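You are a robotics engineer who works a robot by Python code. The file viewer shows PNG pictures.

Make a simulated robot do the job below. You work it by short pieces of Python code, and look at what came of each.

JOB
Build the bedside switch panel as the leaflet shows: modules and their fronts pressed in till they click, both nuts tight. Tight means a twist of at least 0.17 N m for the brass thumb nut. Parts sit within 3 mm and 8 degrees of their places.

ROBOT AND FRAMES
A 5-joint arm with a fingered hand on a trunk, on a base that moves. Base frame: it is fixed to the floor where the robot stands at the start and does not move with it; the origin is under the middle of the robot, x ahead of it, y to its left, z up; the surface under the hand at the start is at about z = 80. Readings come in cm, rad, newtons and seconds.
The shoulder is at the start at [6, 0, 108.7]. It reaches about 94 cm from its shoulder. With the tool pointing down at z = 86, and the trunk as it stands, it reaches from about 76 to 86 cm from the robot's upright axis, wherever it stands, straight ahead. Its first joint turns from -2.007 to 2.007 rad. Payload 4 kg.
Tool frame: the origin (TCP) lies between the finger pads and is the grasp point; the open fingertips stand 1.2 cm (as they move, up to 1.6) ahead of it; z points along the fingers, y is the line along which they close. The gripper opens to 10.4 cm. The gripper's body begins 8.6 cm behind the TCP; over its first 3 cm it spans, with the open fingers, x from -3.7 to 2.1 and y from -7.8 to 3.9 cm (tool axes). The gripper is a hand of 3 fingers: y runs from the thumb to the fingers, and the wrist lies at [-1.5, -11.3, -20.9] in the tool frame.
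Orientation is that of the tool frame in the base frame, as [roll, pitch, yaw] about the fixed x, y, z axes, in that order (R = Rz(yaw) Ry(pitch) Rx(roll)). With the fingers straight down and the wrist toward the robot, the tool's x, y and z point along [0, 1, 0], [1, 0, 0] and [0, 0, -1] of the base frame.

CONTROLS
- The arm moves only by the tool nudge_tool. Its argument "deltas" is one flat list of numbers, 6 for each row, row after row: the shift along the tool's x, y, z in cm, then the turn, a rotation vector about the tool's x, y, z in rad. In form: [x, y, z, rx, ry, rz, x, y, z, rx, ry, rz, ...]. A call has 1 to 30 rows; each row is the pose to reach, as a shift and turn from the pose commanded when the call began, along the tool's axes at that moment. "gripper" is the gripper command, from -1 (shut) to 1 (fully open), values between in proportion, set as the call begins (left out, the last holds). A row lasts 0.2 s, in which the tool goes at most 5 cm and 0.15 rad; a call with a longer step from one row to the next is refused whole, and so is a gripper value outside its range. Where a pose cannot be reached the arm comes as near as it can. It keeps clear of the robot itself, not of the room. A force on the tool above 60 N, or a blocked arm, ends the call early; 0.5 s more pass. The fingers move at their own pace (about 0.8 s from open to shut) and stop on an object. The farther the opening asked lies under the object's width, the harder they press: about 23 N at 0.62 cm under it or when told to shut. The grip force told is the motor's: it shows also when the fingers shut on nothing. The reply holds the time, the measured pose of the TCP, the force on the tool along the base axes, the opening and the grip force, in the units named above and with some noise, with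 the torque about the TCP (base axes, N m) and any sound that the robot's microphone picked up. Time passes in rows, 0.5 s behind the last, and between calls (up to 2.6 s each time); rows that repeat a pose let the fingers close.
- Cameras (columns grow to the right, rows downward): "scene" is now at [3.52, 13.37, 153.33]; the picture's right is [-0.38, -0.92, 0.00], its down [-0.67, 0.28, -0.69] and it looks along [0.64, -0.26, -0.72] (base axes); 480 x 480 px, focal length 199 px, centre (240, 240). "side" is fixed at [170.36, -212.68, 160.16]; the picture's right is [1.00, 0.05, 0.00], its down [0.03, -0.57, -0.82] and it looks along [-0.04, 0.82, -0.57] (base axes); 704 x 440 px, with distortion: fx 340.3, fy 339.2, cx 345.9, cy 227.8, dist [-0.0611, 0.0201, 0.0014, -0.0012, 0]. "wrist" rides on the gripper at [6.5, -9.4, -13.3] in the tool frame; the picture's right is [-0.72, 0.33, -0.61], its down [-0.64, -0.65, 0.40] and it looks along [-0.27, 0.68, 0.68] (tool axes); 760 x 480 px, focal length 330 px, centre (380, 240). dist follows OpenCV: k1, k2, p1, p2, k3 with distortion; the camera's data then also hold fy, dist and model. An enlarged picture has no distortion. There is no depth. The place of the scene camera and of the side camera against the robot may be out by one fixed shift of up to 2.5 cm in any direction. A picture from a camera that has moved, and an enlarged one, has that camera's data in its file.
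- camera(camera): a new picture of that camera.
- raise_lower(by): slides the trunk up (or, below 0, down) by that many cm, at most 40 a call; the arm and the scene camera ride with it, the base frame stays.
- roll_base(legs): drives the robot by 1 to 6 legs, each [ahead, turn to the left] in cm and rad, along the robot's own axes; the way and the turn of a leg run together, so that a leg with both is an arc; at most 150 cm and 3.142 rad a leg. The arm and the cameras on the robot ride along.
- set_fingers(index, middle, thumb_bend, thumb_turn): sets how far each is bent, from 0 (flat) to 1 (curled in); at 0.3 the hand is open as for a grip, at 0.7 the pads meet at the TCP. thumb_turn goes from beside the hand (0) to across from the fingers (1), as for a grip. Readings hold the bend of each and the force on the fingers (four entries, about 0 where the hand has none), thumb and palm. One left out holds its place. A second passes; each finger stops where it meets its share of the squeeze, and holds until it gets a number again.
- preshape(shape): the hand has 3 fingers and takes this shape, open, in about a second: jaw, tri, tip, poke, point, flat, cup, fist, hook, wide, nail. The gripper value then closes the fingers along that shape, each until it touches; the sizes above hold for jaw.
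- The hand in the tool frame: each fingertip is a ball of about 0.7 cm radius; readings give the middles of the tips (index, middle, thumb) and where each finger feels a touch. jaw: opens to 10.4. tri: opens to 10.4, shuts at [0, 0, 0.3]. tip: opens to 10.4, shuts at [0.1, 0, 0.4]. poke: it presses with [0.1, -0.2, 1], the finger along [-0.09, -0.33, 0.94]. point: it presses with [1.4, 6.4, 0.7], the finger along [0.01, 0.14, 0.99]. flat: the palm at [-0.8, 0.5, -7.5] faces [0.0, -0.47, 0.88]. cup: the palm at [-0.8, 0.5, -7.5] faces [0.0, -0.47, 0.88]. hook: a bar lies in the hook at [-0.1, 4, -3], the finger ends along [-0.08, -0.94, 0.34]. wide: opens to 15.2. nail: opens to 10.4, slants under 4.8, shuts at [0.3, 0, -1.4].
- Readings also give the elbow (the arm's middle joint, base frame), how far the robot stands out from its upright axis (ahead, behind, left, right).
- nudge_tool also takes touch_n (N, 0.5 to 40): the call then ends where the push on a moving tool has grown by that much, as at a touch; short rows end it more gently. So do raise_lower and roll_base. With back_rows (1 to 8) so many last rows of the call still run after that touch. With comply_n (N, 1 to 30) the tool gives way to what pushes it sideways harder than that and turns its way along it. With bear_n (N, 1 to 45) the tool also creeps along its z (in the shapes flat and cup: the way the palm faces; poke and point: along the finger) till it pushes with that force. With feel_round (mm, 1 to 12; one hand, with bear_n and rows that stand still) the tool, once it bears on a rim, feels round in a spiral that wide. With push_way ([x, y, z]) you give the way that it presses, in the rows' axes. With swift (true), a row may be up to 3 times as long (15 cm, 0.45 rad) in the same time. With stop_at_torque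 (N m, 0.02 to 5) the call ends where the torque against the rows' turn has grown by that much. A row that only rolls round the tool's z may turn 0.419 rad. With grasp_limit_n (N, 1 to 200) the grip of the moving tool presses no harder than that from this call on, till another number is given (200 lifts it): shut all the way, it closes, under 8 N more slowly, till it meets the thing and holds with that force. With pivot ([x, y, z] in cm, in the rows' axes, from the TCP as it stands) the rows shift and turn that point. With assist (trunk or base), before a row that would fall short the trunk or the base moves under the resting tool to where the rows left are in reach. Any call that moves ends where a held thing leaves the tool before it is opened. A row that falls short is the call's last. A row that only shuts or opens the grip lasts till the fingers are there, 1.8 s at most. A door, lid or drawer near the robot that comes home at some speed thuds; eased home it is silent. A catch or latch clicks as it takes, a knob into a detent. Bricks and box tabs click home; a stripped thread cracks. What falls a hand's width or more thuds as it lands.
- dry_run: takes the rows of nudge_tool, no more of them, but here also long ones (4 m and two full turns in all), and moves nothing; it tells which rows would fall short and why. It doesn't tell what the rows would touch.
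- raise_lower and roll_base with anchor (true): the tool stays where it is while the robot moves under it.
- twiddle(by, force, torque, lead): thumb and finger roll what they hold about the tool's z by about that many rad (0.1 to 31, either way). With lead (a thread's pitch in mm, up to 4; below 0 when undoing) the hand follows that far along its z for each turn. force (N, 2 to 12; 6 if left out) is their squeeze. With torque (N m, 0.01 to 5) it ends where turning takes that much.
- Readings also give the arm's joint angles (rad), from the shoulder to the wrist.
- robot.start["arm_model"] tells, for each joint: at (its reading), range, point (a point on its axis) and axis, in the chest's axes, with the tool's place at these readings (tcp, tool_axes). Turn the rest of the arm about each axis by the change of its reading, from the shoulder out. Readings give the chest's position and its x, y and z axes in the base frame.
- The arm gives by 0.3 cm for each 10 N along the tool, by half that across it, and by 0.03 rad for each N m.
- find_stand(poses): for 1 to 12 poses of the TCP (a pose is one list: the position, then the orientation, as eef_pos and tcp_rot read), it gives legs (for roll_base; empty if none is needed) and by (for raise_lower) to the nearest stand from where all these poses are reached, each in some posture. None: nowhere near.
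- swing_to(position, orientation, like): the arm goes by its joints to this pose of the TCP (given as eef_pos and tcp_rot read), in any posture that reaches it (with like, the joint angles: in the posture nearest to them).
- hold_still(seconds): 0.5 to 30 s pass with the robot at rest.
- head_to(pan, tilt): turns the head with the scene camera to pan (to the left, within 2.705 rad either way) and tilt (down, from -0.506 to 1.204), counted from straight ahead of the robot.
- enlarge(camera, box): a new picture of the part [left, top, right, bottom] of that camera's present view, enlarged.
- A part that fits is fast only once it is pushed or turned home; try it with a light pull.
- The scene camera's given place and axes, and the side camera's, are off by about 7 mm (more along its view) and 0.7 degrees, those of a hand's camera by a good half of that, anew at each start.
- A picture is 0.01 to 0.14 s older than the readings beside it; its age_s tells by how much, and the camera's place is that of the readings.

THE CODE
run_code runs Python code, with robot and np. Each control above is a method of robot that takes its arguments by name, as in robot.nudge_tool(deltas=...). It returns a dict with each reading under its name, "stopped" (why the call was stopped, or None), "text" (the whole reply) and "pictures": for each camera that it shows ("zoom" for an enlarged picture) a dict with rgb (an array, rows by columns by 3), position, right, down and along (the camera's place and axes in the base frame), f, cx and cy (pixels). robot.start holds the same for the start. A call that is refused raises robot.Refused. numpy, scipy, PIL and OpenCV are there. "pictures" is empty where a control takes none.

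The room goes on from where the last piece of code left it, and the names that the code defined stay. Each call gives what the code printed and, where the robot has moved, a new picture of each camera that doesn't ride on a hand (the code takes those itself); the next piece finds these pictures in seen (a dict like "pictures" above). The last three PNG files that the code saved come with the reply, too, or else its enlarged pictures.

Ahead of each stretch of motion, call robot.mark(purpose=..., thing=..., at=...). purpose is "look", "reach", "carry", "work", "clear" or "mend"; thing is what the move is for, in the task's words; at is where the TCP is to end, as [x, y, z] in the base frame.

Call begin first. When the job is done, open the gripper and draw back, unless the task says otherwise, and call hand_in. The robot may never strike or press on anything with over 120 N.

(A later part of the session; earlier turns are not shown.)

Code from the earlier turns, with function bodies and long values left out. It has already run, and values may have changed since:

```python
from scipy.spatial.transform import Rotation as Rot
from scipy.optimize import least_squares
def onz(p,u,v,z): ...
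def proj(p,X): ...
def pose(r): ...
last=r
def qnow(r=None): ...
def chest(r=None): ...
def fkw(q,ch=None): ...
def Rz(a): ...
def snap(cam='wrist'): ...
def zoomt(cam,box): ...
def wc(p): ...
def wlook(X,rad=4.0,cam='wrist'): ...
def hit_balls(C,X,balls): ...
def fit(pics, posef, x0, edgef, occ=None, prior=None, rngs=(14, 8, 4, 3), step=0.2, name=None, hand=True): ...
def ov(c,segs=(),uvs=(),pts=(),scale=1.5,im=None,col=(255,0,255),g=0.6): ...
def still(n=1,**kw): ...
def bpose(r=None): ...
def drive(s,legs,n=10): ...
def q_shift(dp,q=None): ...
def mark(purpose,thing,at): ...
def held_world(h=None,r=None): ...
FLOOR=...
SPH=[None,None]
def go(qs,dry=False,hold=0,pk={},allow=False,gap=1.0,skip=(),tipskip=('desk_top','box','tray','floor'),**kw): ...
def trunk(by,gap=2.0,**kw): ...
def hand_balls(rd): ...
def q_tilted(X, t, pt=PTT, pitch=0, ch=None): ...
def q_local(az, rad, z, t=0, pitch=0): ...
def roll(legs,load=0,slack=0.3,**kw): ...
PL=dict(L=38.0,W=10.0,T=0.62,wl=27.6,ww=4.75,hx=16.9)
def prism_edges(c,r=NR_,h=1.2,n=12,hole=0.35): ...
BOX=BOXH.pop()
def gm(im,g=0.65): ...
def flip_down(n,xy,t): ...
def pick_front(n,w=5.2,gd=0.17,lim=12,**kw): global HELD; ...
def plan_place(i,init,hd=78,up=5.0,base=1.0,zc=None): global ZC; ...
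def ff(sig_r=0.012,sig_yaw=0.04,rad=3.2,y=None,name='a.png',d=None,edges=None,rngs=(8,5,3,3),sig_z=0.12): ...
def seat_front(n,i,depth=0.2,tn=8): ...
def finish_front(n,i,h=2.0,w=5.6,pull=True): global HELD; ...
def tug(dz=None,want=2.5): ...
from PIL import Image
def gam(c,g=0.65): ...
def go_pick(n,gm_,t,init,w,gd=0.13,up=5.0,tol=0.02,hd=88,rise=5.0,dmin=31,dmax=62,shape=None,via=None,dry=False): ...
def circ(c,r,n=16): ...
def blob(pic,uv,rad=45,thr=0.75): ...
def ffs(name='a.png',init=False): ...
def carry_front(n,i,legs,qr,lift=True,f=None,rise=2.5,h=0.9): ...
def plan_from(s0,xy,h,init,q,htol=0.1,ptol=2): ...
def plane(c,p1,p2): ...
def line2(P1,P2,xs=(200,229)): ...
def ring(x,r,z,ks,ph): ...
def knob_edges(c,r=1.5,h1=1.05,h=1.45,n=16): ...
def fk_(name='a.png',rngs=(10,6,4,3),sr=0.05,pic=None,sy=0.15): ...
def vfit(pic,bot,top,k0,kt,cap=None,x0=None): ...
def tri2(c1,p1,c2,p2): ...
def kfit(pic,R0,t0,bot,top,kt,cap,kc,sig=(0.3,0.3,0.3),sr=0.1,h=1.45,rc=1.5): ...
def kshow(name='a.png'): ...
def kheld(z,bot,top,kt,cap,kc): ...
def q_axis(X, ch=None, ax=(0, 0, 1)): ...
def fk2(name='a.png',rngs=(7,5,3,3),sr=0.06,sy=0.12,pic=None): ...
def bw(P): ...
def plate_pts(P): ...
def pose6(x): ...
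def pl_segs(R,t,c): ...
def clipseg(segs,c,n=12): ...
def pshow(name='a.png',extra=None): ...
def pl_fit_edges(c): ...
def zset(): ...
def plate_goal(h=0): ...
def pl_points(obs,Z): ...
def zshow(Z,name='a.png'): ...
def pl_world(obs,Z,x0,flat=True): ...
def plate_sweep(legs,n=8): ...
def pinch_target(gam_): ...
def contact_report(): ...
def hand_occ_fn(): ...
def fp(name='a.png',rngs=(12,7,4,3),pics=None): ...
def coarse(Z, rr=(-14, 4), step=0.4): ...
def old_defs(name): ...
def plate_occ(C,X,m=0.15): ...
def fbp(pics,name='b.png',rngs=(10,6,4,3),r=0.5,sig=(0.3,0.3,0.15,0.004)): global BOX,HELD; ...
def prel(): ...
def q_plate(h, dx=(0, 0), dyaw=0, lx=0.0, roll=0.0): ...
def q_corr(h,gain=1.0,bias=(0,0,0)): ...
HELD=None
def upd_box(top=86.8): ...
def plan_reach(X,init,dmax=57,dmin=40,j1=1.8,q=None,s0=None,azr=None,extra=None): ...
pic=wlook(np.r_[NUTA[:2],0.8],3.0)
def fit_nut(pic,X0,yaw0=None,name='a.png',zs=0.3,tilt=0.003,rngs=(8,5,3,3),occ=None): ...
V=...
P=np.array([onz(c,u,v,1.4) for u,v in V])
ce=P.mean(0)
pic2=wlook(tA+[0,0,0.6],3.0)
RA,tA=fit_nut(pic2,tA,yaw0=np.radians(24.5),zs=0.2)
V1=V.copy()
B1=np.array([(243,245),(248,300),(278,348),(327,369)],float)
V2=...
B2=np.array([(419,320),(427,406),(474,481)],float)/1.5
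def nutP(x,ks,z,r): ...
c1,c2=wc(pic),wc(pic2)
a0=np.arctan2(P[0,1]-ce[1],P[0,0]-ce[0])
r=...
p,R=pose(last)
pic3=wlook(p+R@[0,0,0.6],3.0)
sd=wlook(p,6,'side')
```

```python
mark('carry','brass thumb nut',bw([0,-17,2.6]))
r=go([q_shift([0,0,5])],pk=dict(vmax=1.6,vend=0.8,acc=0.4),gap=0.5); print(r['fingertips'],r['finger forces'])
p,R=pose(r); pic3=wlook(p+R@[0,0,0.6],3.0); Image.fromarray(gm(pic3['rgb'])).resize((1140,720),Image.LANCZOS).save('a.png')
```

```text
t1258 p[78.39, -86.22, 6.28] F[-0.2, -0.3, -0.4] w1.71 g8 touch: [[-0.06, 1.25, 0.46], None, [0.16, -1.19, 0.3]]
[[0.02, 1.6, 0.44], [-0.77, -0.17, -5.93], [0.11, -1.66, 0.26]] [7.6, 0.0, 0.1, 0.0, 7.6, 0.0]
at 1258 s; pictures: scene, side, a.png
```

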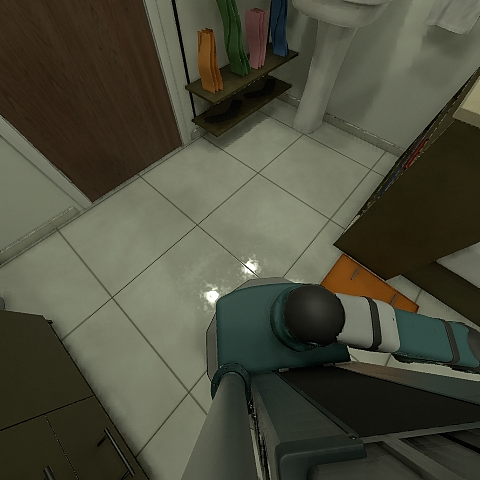

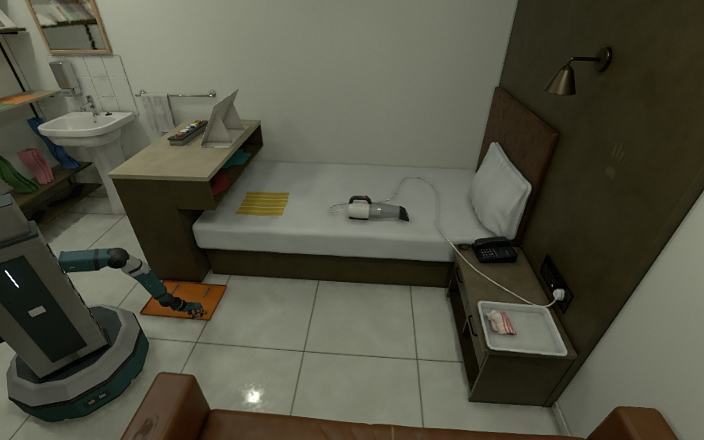

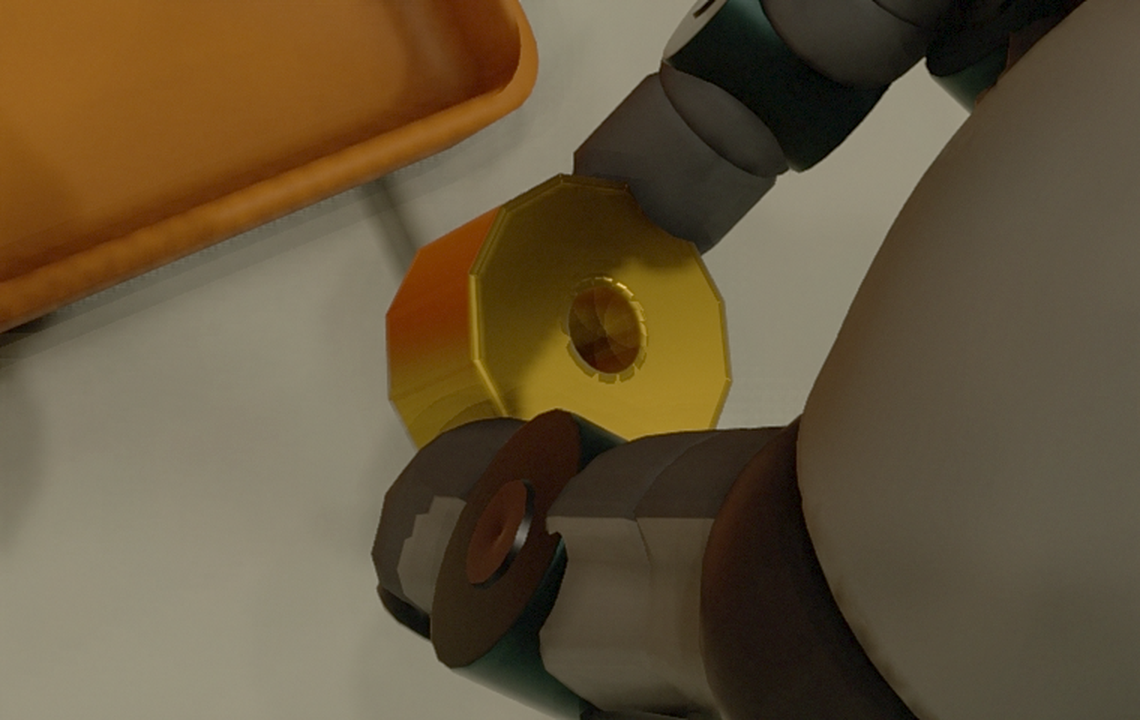

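```python
def nut_pnp(pic,top,bot,r=1.242,h=1.2,sc=1.5):
    cam=wc(pic); p,R=pose(pic['read']); R0=np.diag([1.,-1,-1])
    def hp(x): Rh=Rot.from_rotvec([x[3],x[4],0]).as_matrix()@R0@Rz(x[5]); return Rh,x[:3]-Rh@[0,0,0.8]
    def pts(d,z): a=-np.array(list(d.keys()))*np.pi/6; return np.c_[r*np.cos(a),r*np.sin(a),np.full(len(a),z)]
    L=np.vstack([pts(top,h),pts(bot,0)]); U=np.array(list(top.values())+list(bot.values()),float)/sc
    def f(x): Rh,th=hp(x); return np.r_[(proj(cam,(L@Rh.T+th)@R.T+p)-U).ravel(),x[1]/0.3]
    s=min((least_squares(f,[0,0,0.4,0,0,a]) for a in np.arange(6)),key=lambda s:s.cost); Rh,th=hp(s.x)
    print('res %.2f'%np.abs(s.fun).mean(),'origin',th.round(3),'centre',s.x[:3].round(3),'axis',Rh[:,2].round(3)); return Rh,th
def fnut(pic=None,name='a.png',rngs=(8,5,3,3),sr=0.08,sy=0.12):
    Rw,tw=held_world(); pic=pic or wlook(tw+Rw[:,2]*0.6,2.6); pp,R=pose(pic['read']); H=dict(HELD); cz=np.array([0,0,0.8]); cam=wc(pic)
    def hp(x): Rh=H['R']@Rot.from_rotvec(x[3:6]).as_matrix(); return Rh,H['t']+H['R']@cz+x[:3]-Rh@cz
    def posef(x): Rh,th=hp(x); return R@Rh,pp+R@th
    Bs=[(c,min(r,0.85)) for c,r in hand_balls(pic['read'])[:5]]
    x,info=fit([(pic,cam)],posef,np.full(6,1e-3),prism_edges,occ=lambda C,X:hit_balls(C,X,Bs),hand=False,prior=lambda x:np.repeat(np.r_[x[:3]/sy,x[3:5]/sr,x[5]/0.2]/3,16),rngs=rngs,name=name,step=0.05)
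    HELD['R'],HELD['t']=hp(x); print('held origin',HELD['t'].round(3),'centre',(HELD['t']+HELD['R']@cz).round(3),'axis',HELD['R'][:,2].round(3),'change',x[:3].round(2),np.degrees(x[3:]).round(1),info['n']-96,info['inl'],None if info['sd'] is None else info['sd'].round(3)); return pic
Rh,th=nut_pnp(pic3,{11:(503,207),0:(560,174),1:(628,184),2:(694,241),3:(725,302),4:(732,381),10:(469,273),9:(471,361)},{10:(386,316),9:(388,397),11:(420,248)})
HELD=dict(n='nutA',R=Rh,t=th); fnut(pic3)
```

```text
res 1.05 origin [0.06  0.008 1.204] centre [ 0.066 -0.006  0.404] axis [ 0.007 -0.018 -1.   ]
held origin [0.073 0.003 1.193] centre [0.077 0.003 0.393] axis [ 0.004  0.    -1.   ] change [ 0.01  0.01 -0.01] [0.9 0.6 0.1] 124 0.98 [0.01  0.018 0.024 0.003 0.005 0.011]
at 1258 s; pictures: a.png
```

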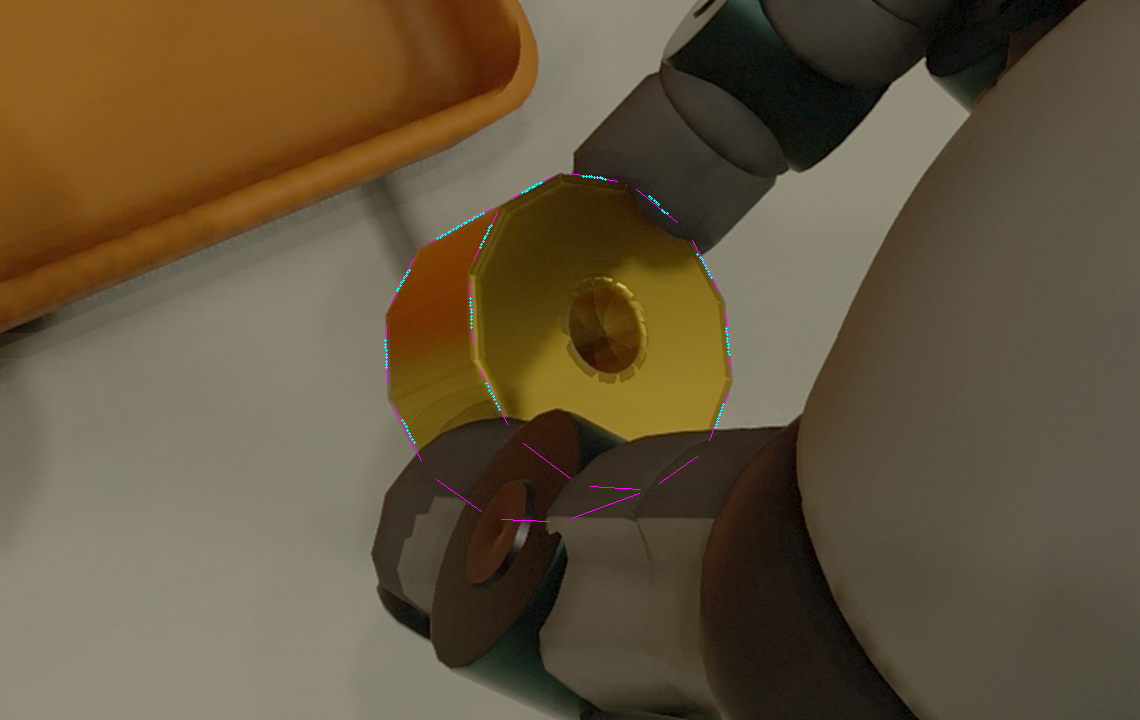

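```python
FLOOR.clear(); LOADS=np.array([[0.07,0,0.6,1.3]]); SPH[1]=None
S1=bw([0,17,1.75]); S2=bw([0,-17,1.75]); print(S1,S2)
ZC=107.3
res=[]
for init in ([[12,0.3],[35,-0.6],[77,-0.65],[10,0.0]],[[30,0.0],[100,-0.9]],[[20,0.1],[50,-0.7],[60,-0.4]]):
    q=q_local(-1.1,62,91.5-(107.3-chest()[0][2]))
    for it in range(2):
        L=plan_reach(S1,init,dmax=68,dmin=55,q=q,azr=(-0.3,0.40))
        if not L: break
        e=drive(bpose(),L)[-1]; ch=(np.r_[e[:2],107.3],Rz(e[2])); q=q_axis(S1+[0,0,4.5],ch); init=L
    res.append((L,q))
ZC=None
```

```text
[53.95  24.467 85.975] [51.257 -9.426 85.975]
legs [[11.85, 0.3228], [30.19, -0.7002], [25.58, -0.2618], [60.21, -0.1342]] cost 138 viol -0.000 end [-8.6 -8. ] 91 d 68.0 az 22.9 j1 68.4
legs [[11.85, 0.3228], [30.19, -0.7002], [25.58, -0.2619], [60.21, -0.1342]] cost 138 viol -0.000 end [-8.5 -8. ] 91 d 68.0 az 22.9 j1 68.4
legs [[7.21, 0.2758], [126.25, -1.4477]] cost 143 viol -0.000 end [-10.9  -7.6] 68 d 68.0 az 22.9 j1 45.5
legs [[7.21, 0.2758], [126.25, -1.4477]] cost 143 viol -0.000 end [-10.9  -7.6] 68 d 68.0 az 22.9 j1 45.5
legs [[11.3, 0.319], [40.21, -0.8613], [76.53, -0.2655]] cost 138 viol -0.000 end [-8.8 -8. ] 89 d 68.0 az 22.9 j1 66.4
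legs [[11.3, 0.319], [40.21, -0.8613], [76.53, -0.2655]] cost 138 viol -0.000 end [-8.8 -8. ] 89 d 68.0 az 22.9 j1 66.4
at 1258 s; pictures: none, as the robot has not moved
```

```python
L,qr=res[2]
mark('carry','brass thumb nut',S1+[0,0,1.0])
r=trunk(40); assert 1.5<r['width']<2.0
pe=fkw(qr)[0]; print(pe)
qv=q_tilted(np.array([74,-78,pe[2]-3]),0)
r=go([qv,qr],pk=dict(blend=12,vmax=3.4,acc=0.9),tipskip=())
assert np.linalg.norm(pose(r)[0]-pe)<1.5 and 1.5<r['width']<2.0
fnut();
```

```text
t1263 p[78.47, -86.31, 46.15] F[-0.2, -0.4, 0.1] w1.78 g8 touch: [[-0.13, 1.22, 0.39], None, [0.09, -1.18, 0.28]]
[ 54.236 -52.843  91.471]
t1268 p[53.93, -53.01, 91.5] F[1.1, 0.1, -1.0] w1.82 g8 touch: [[-0.05, 1.28, 0.39], None, [0.12, -1.15, 0.23]]
held origin [0.003 0.082 1.232] centre [0.03  0.107 0.433] axis [ 0.034  0.031 -0.999] change [-0.05  0.1   0.04] [ 0.   2.5 -2.6] 114 0.91 [0.013 0.025 0.033 0.004 0.005 0.017]
at 1268 s; pictures: scene, side, a.png
```

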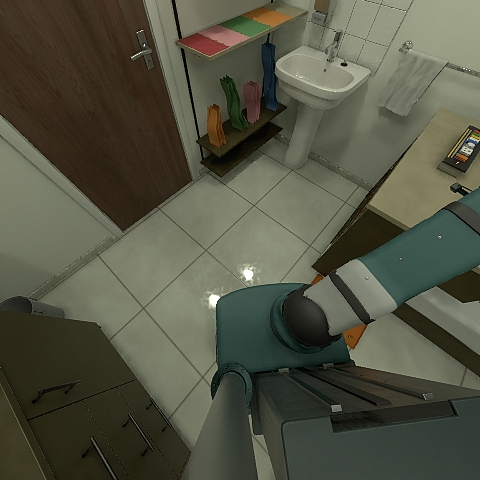

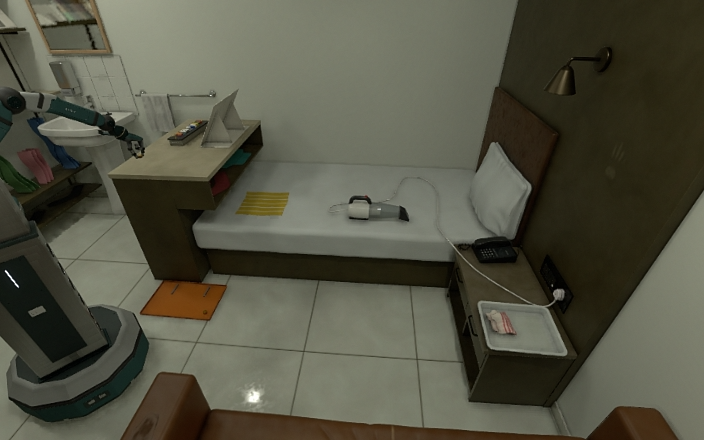

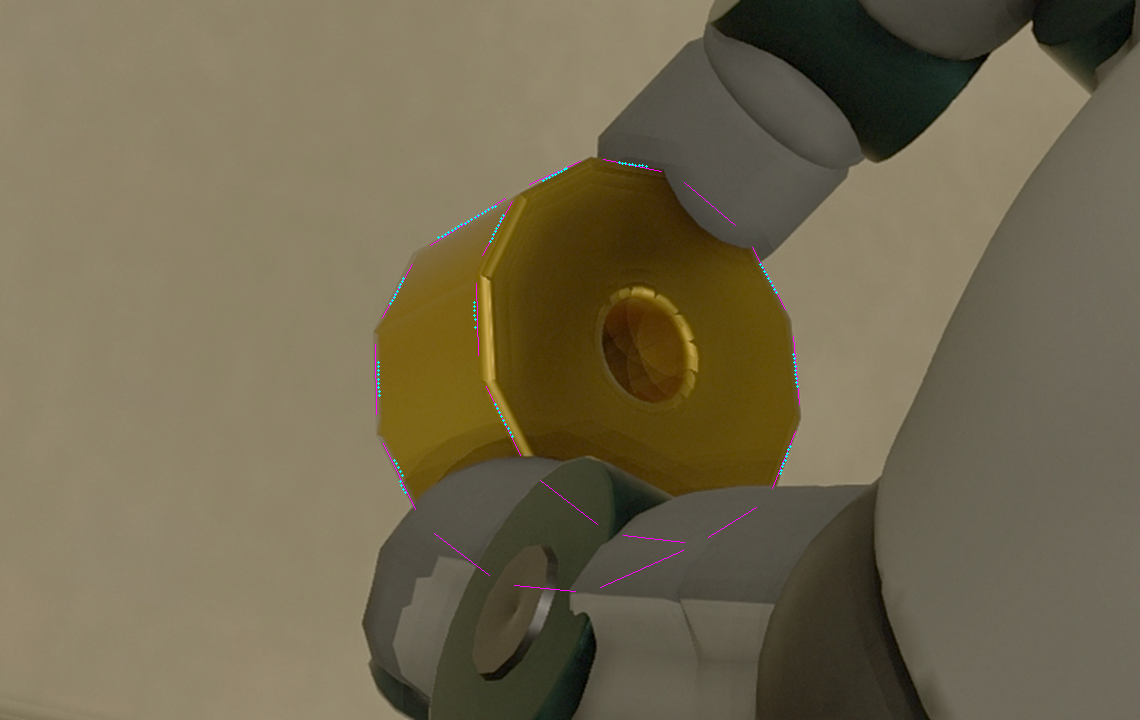

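```python
HELD=dict(n='nutA',R=Rh,t=th); HELD['t']=np.array([0.06,0.02,1.2])
L=plan_reach(S1,L,dmax=68,dmin=55,azr=(-0.3,0.40)); assert L
roll(L[:2]); assert 1.5<last['width']<2.0
L2=plan_reach(S1,L[2:],dmax=68,dmin=55,azr=(-0.3,0.40)) or plan_reach(S1,[[L[2][0]/2,L[2][1]/2]]*2,dmax=68,dmin=55,azr=(-0.3,0.40)); assert L2
roll(L2); assert 1.5<last['width']<2.0
pic=wlook(np.array([S1,pose(last)[0]]),2.5); Image.fromarray(gm(pic['rgb'])).resize((1140,720),Image.LANCZOS).save('a.png')
w1=snap(); Image.fromarray(gm(w1['rgb'])).save('b.png')
```

```text
legs [[11.81, 0.3017], [40.4, -0.8493], [75.91, -0.2588]] cost 138 viol -0.000 end [-8.7 -8. ] 89 d 68.0 az 22.9 j1 66.5
t1272 p[52.29, -35.51, 91.43] F[-0.3, 0.0, -0.3] w1.82 g8 touch: [[-0.15, 1.32, 0.31], None, [0.11, -1.09, 0.26]]
base [  0.24 -83.01] 104.2 planned [  0.24 -83.17] 104.2 read [0.15, -83.27, 1.821]
legs [[75.74, -0.2581]] cost 76 viol -0.000 end [-8.7 -8. ] 89 d 68.0 az 22.9 j1 66.5
t1276 p[53.78, 24.81, 91.48] F[-0.5, -0.3, 0.0] w1.82 g8 touch: [[-0.08, 1.33, 0.39], None, [0.15, -1.06, 0.27]]
base [-8.65 -7.94] 89.5 planned [-8.74 -8.01] 89.4 read [-8.73, -7.91, 1.568]
at 1276 s; pictures: scene, side, a.png, b.png
```

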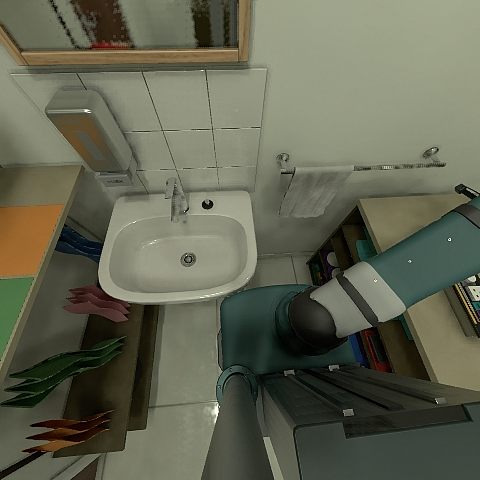

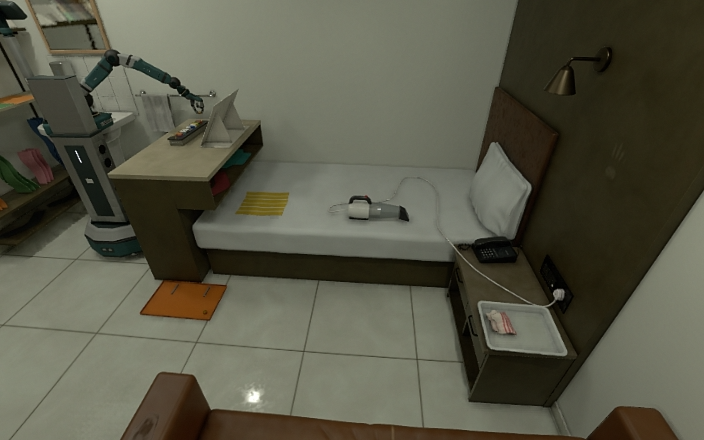

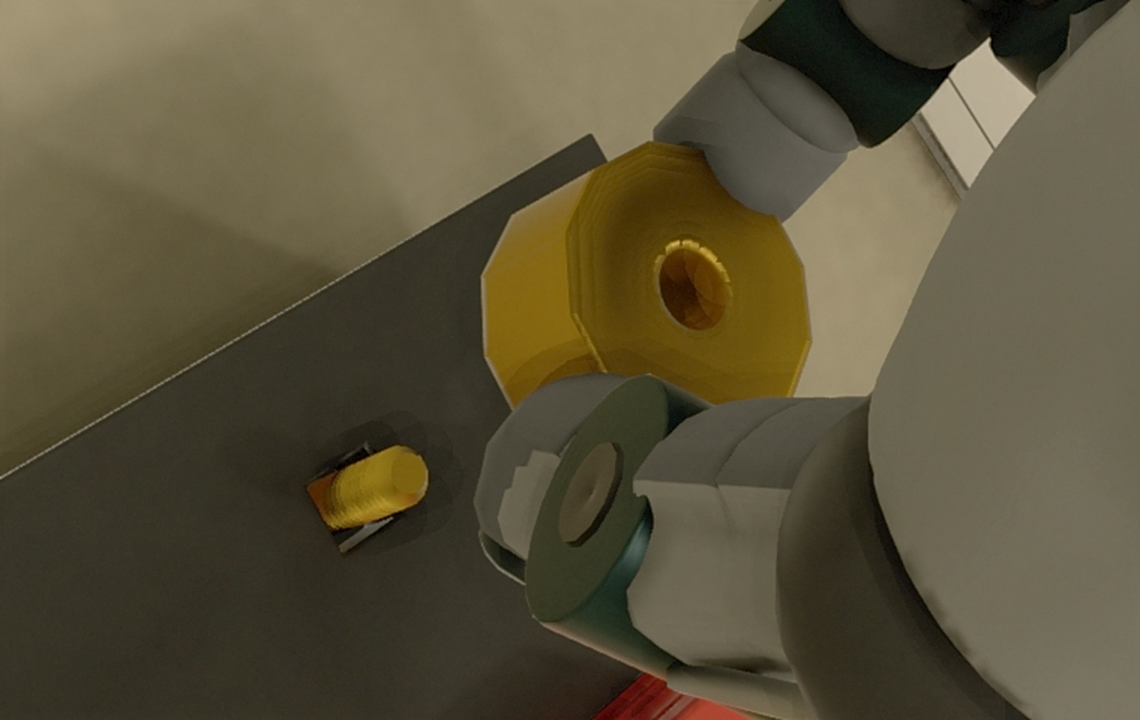

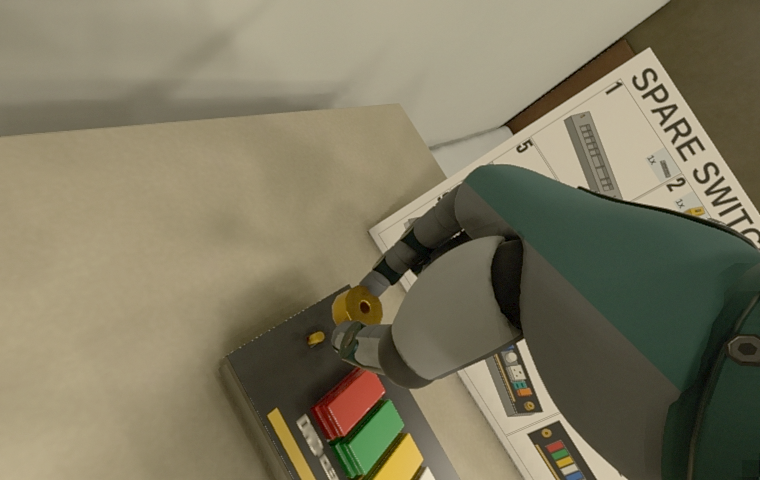

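```python
print(PL)
zp=zoomt('wrist',[190,260,490,449.5]); Image.fromarray(gm(zp['rgb'])).resize((1140,720),Image.LANCZOS).save('b.png')
c=wc(pic)
for z in (85.7,85.85,86.0): print(z,onz(c,406/1.5,473/1.5,z).round(3))
print(held_world())
fnut();
```

```text
{'L': 37.95, 'W': 9.96, 'T': 0.82, 'wl': 27.48, 'ww': 4.75, 'hx': 17.0, 'hs': 0.81}
85.7 [54.202 24.315 85.7  ]
85.85 [54.116 24.339 85.85 ]
86.0 [54.03  24.363 86.   ]
(array([[ 0.382, -0.924, -0.017],
       [ 0.924,  0.383, -0.003],
       [ 0.01 , -0.015,  1.   ]]), array([53.774, 24.877, 90.28 ]))
held origin [0.094 0.014 1.09 ] centre [0.088 0.045 0.291] axis [-0.008  0.039 -0.999] change [ 0.02  0.04 -0.11] [ 2.9  1.7 -0.5] 128 0.96 [0.007 0.012 0.017 0.003 0.005 0.011]
at 1276 s; pictures: b.png, a.png
```

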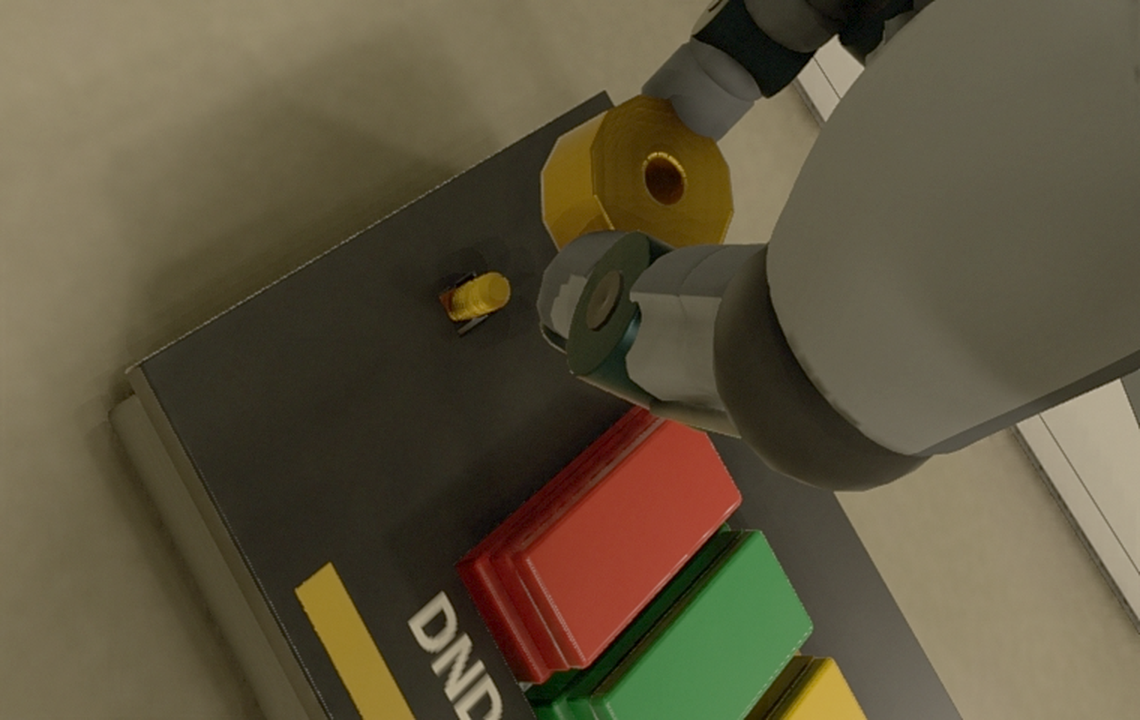

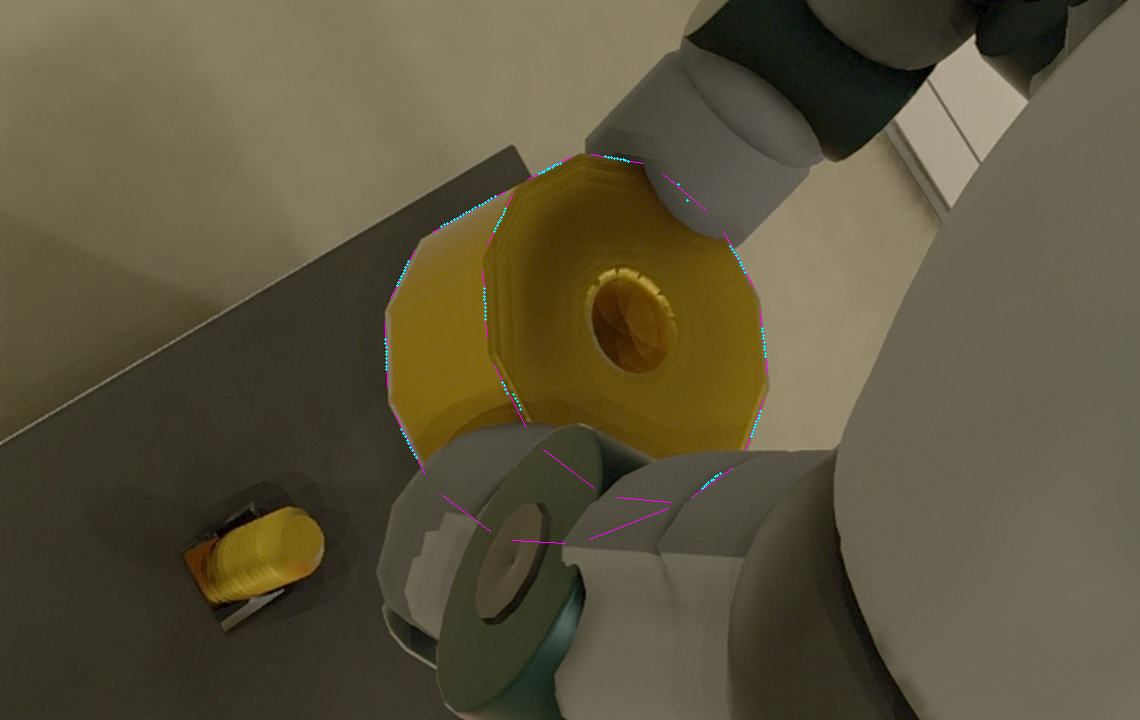

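```python
def fit_plate(zp,pts,edges,sc=1.5):
    # pts: {(box x,box y):uv} on the plate's top; edges: [(box x, uv)] points on the long top edges
    c=wc(zp)
    def W(x,P): return np.asarray(P,float)@Rz(x[3]).T+x[:3]
    def f(x):
        o=[(proj(c,W(x,[[*k,0.82]]))[0]-np.array(v)/sc) for k,v in pts.items()]
        for bx,uv in edges:
            X=Rz(x[3]).T@(onz(c,uv[0]/sc,uv[1]/sc,x[2]+0.82)-x[:3]); o.append([(X[0]-bx)*40])
        return np.concatenate(o)
    s=least_squares(f,np.r_[BOX[:2],BOX[3],BOX[2]]); print('plate',s.x[:3].round(3),np.degrees(s.x[3]).round(2),s.fun.round(1)); return s.x
x=fit_plate(zp,{(-4.98,18.975):(140,364),(4.98,18.975):(606,91)},[(-4.98,(325,720)),(4.98,(835,492)),(4.98,(965,720))])
cz=wc(zp); zt=x[2]+0.82
print('hole',[ (Rz(x[3]).T@(onz(cz,u/1.5,v/1.5,zt)-x[:3])).round(2) for u,v in((439,295),(459,336),(472,272))])
for h in (0.85,0.93,1.0): X=onz(c,406/1.5,473/1.5,zt+h); print(h,X.round(3),(Rz(x[3]).T@(X-x[:3])).round(3))
Rp=Rz(x[3])@Rz(np.pi/2); segs=pl_segs(Rp,x[:3],cz); cc=dict(cz); cc['rgb']=zp['rgb']; X=onz(c,406/1.5,473/1.5,zt+0.93)
ov(cc,clipseg(segs,cc,3)+circ(X,0.21)+circ(X-[0,0,0.1],0.3)+circ(X-[0,0,0.93],0.3)).save('b.png')
cc=dict(c); cc['rgb']=pic['rgb']; ov(cc,clipseg(segs,cc,3)+circ(X,0.21)+circ(X-[0,0,0.1],0.3)+circ(X-[0,0,0.93],0.3)).save('a.png')
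```

```text
plate [52.56   7.371 84.195] -4.7 [-0.8  0.7  0.8 -0.8 -1.3 -0.   0.7]
hole [array([-0.38, 17.41,  0.82]), array([-0.42, 16.65,  0.82]), array([ 0.38, 17.43,  0.82])]
0.85 [54.108 24.341 85.865] [ 0.152 17.041  1.67 ]
0.93 [54.062 24.354 85.945] [ 0.105 17.049  1.75 ]
1.0 [54.022 24.365 86.015] [ 0.064 17.057  1.82 ]
at 1276 s; pictures: b.png, a.png
```

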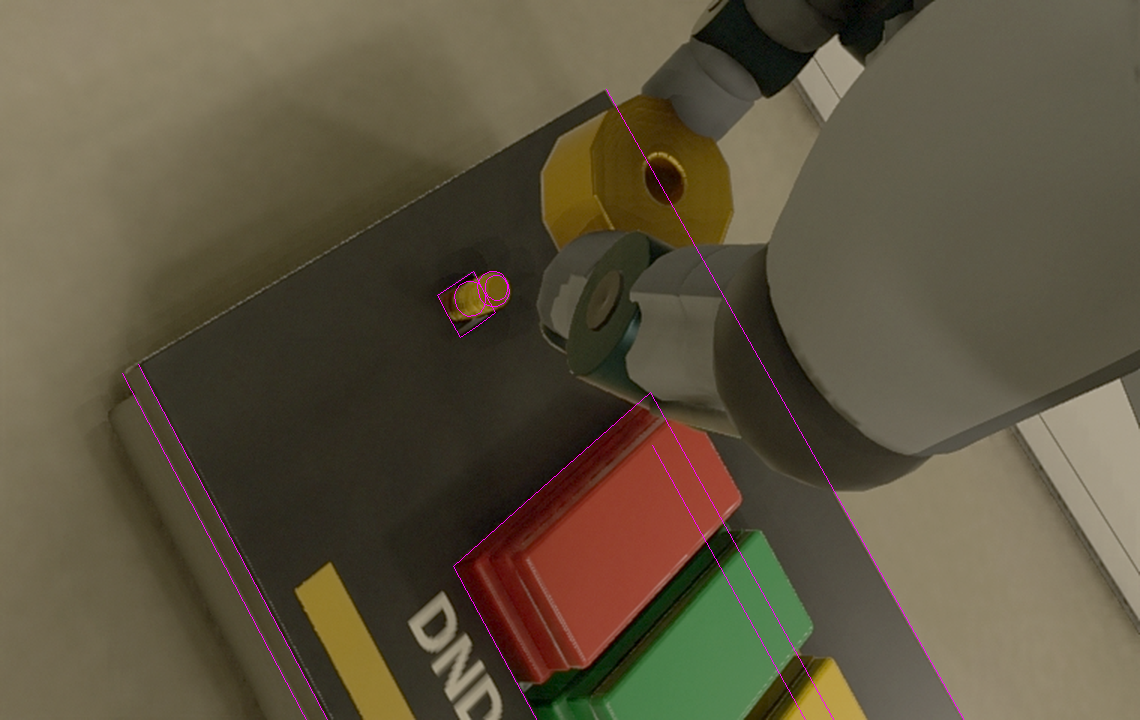

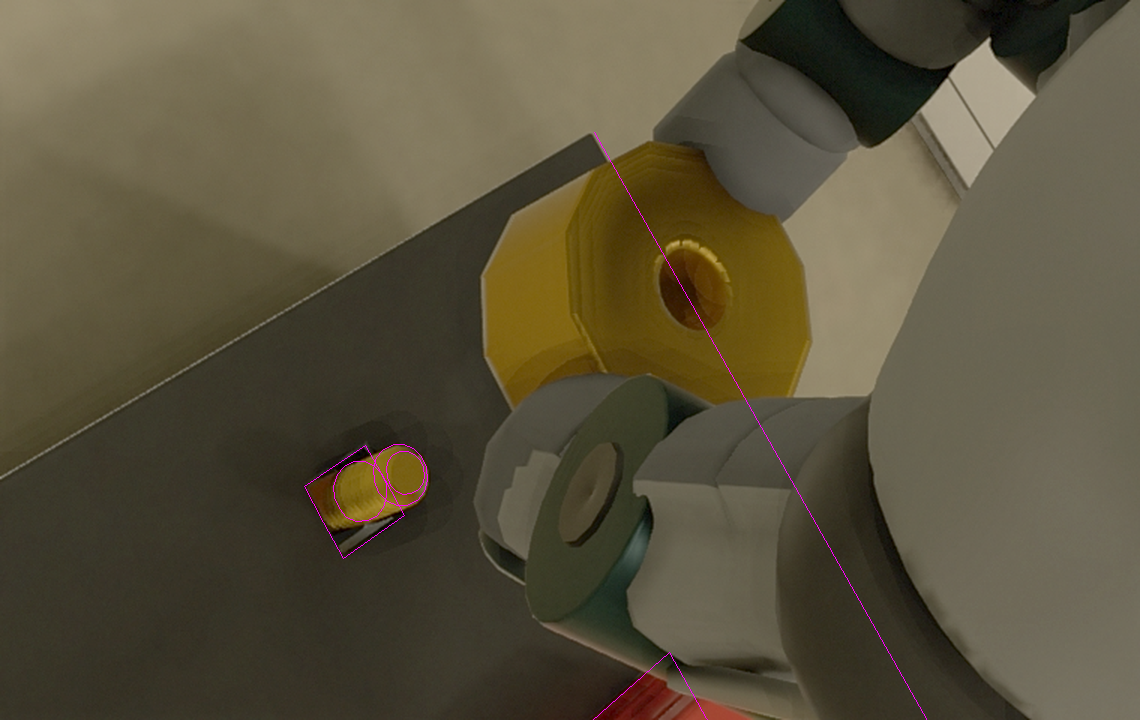

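```python
SL=np.array([0.08,17.05,1.75]); PX=x.copy()
def studw(PX,SL): return Rz(PX[3])@SL+PX[:3]
def q_nut(X):
    return q_tilted(np.array(X,float),0,pt=HELD['t'])
def rel_move(X,**kw):
    # shift the held nut's origin to X, judged from the last reading
    return q_shift(np.array(X)-held_world()[1])
St=studw(PX,SL); p,R=pose(last); print(St,np.degrees(R[2,:2]).round(2),np.degrees(fkw(qnow())[1][2,:2]).round(2),(fkw(qnow())[0]-p).round(2))
d=St+[0,0,0.5]-held_world()[1]
qa=q_shift(d*[1,1,0.6]); qb=q_shift(d)
r=go([qa,qb],pk=dict(vmax=1.2,vend=0.1,acc=0.25,blend=0.8),gap=-9,skip=('box',),hold=1)
fnut();
zp=zoomt('wrist',[180,230,500,432]); Image.fromarray(gm(zp['rgb'])).resize((1140,720),Image.LANCZOS).save('b.png')
```

```text
[54.037 24.357 85.945] [ 0.23 -0.03] [ 0.2  -0.13] [0. 0. 0.]
t1279 p[53.85, 24.37, 87.44] F[-0.4, 0.0, -0.9] w1.59 g8 touch: [[-0.04, 1.25, 0.45], None, [0.09, -1.14, 0.24]]
held origin [ 0.132 -0.091  1.062] centre [ 0.132 -0.04   0.263] axis [-0.     0.064 -0.998] change [ 0.04 -0.09 -0.03] [ 0.7  1.3 -0.2] 121 0.95 [0.008 0.012 0.019 0.003 0.007 0.014]
at 1279 s; pictures: scene, side, a.png, b.png
```

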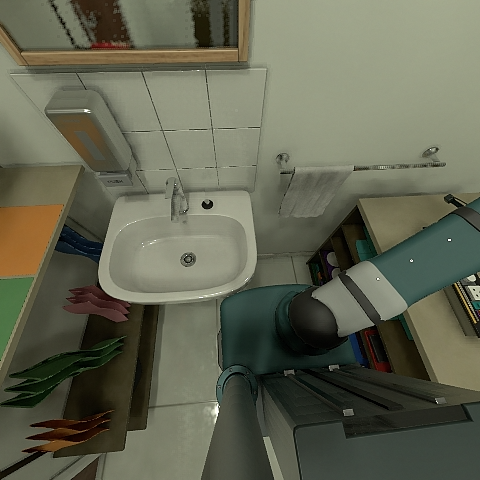

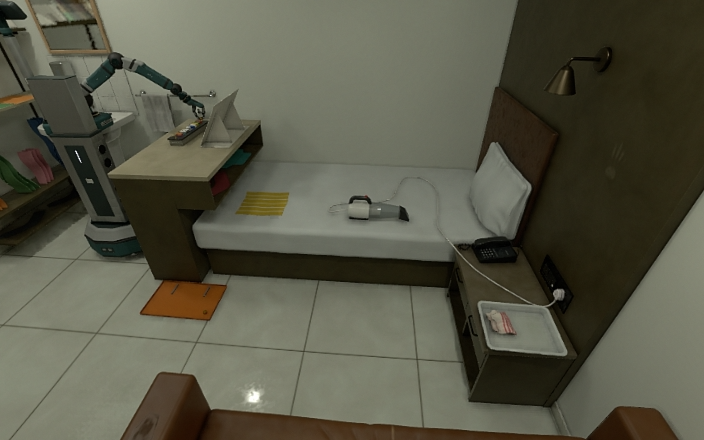

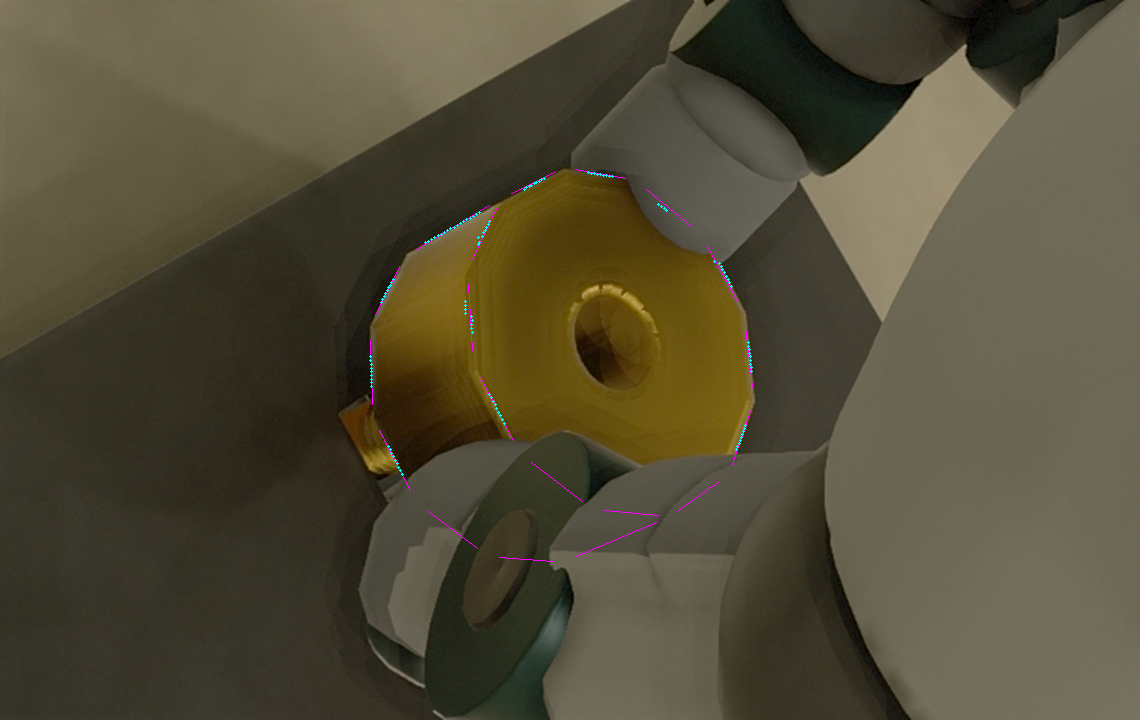

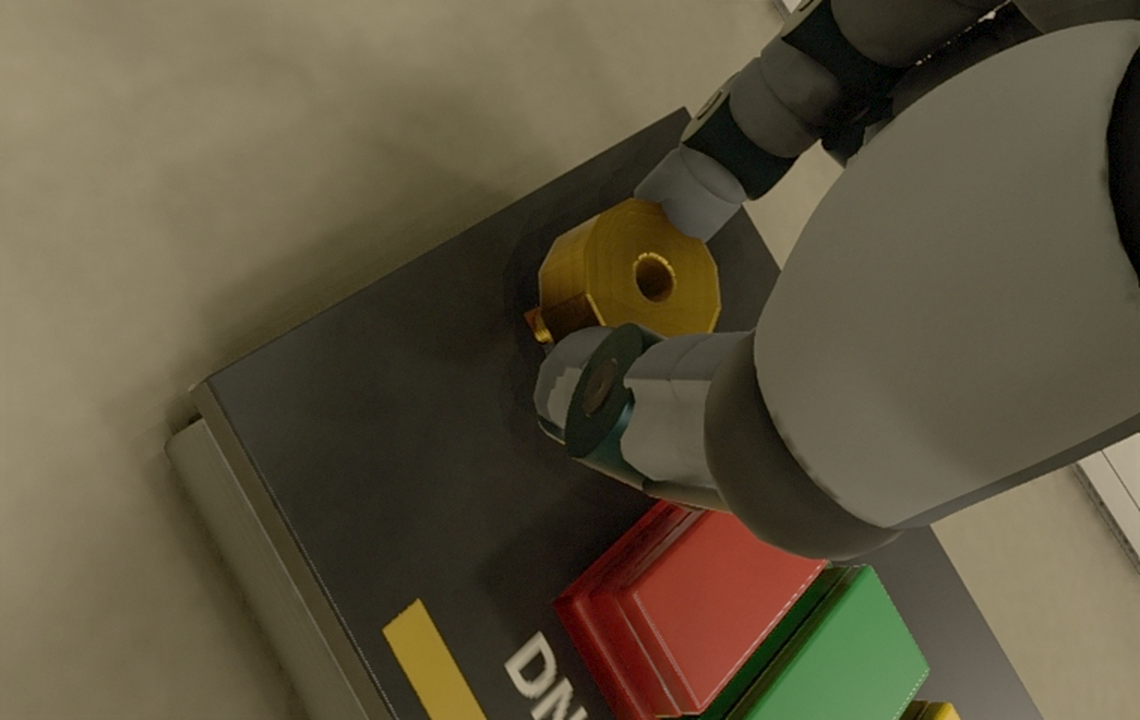

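```python
PX2=fit_plate(zp,{(-4.98,18.975):(206,381),(4.98,18.975):(685,107)},[(-4.98,(411,720)),(4.98,(930,525)),(4.98,(1050,720)),(4.98,(780,270))])
def fix_depth(y=0.03):
    # slide the fit along the camera's ray till the nut is midway between the pads
    cz=np.array([0,0,0.8]); ce=HELD['t']+HELD['R']@cz; d=ce-np.array([6.5,-9.4,-13.3]); HELD['t']=HELD['t']+d*(y-ce[1])/d[1]; print('origin',HELD['t'].round(3))
fix_depth()
St=studw(PX2,SL); Rw,tw=held_world(r=zp['read']); print(St.round(3),tw.round(3),(tw-St).round(3),Rw[:,2].round(3))
cz=wc(zp); print('hole corner',(Rz(PX2[3]).T@(onz(cz,525/1.5,315/1.5,PX2[2]+0.82)-PX2[:3])).round(2))
```

```text
plate [52.698  7.543 83.857] -3.85 [ 3.1  0.3 -2.  -1.9  3.5 -1.9  1.8 -0.5]
origin [ 0.084 -0.021  1.164]
[53.924 24.549 85.607] [53.796 24.443 86.277] [-0.128 -0.106  0.67 ] [0.063 0.021 0.998]
hole corner [-0.38 17.35  0.82]
at 1279 s; pictures: none, as the robot has not moved
```

```python
def ptop(c):
    L,W,T_=18.975,4.98,0.82; E=[]
    for sy in(-1,1):
        E.append((np.array([-W+0.3,sy*L,T_]),np.array([W-0.3,sy*L,T_])))
        for sx in(-1,1): E.append((np.array([sx*W,sy*(L-0.3),T_]),np.array([sx*W,sy*10,T_])))
    return E
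def fplate(zp,x0,name='b.png',rngs=(8,5,3,3)):
    cam=wc(zp); p,R=pose(zp['read']); B=[(p+R@np.array([0.07,0,0.6]),1.5)] if HELD else []
    def posef(x): return Rot.from_rotvec([x[4],x[5],0]).as_matrix()@Rz(x0[3]+x[3]),None
    piv=np.array([0,17*np.sign((Rz(x0[3]).T@(p-x0[:3]))[1]),0.82]); Pw=Rz(x0[3])@piv+x0[:3]
    def posef(x): Rr=Rot.from_rotvec([x[4],x[5],0]).as_matrix()@Rz(x0[3]+x[3]); return Rr,Pw+x[:3]-Rr@piv
    x,info=fit([(zp,cam)],posef,np.full(6,1e-3),ptop,occ=lambda C,X:hit_balls(C,X,B) if B else np.zeros(len(X),bool),prior=lambda x:np.repeat(np.r_[x[:3]/0.3,x[4:]/0.004]/3,9),rngs=rngs,step=0.12)
    Rr,t=posef(x); c=dict(cam); c['rgb']=zp['rgb']
    ov(c,clipseg(pl_segs(Rr@Rz(np.pi/2),t,c),c,3),uvs=info['M'][0][2]).save(name)
    print('plate at stud',(Pw+x[:3]).round(3),'yaw %.2f'%np.degrees(x0[3]+x[3]),np.degrees(x[4:]).round(2),info['n']-45,info['inl'],info['sd'].round(3)); return Rr,t
Rr,tt=fplate(zp,PX); St=Rr@SL+tt; print(St.round(3),(tw-St).round(3))
```

```text
plate at stud [54.157 24.492 84.77 ] yaw -4.60 [0.   0.04] 91 0.99 [0.036 0.003 0.08  0.001 0.004 0.004]
[54.241 24.535 85.7  ] [-0.445 -0.092  0.577]
at 1279 s; pictures: b.png
```

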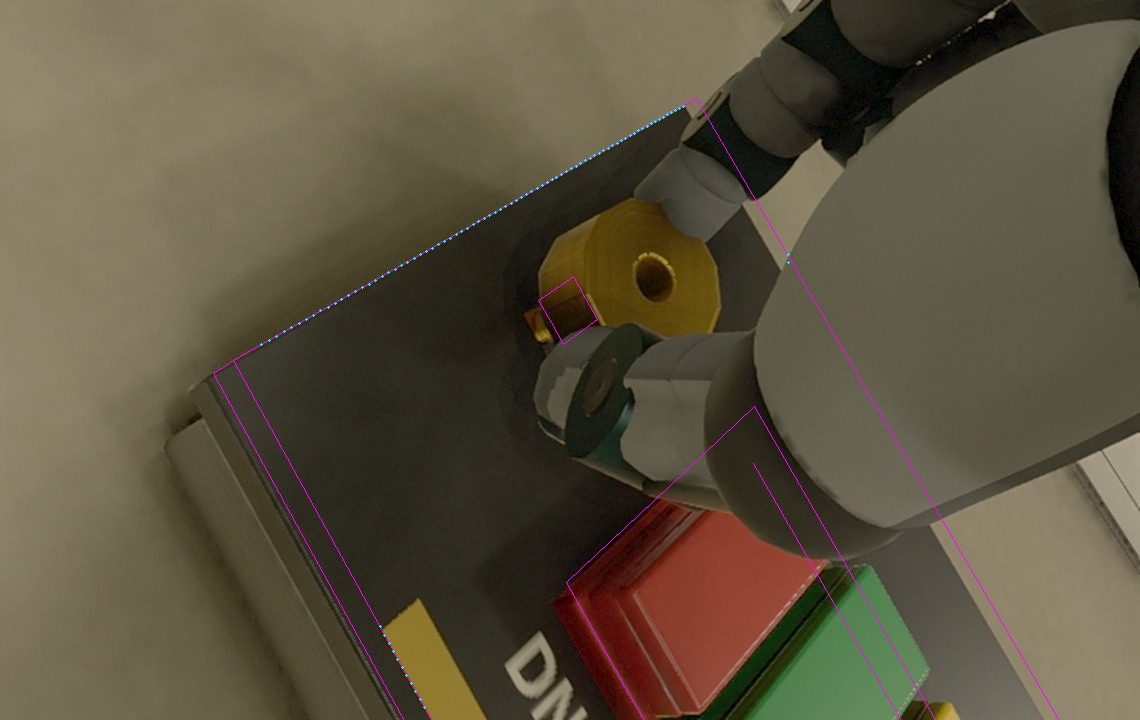

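```python
Rr,tt=fplate(zp,PX2,rngs=(5,4,3,3)); St=Rr@SL+tt; print(St.round(3),(tw-St).round(3))
print(zp['read']['eef_pos'],zp['read']['tcp_rot'],last['eef_pos'],last['tcp_rot'],fkw(qnow())[0])
```

```text
plate at stud [53.774 24.524 84.765] yaw -4.57 [-0.12  0.  ] 127 0.95 [0.024 0.003 0.047 0.001 0.004 0.004]
[53.857 24.569 85.695] [-0.061 -0.126  0.582]
[53.85, 24.37, 87.44] [-3.139, -0.003, 1.939] [53.85, 24.37, 87.44] [-3.139, -0.003, 1.939] [53.85 24.37 87.44]
at 1279 s; pictures: b.png
```

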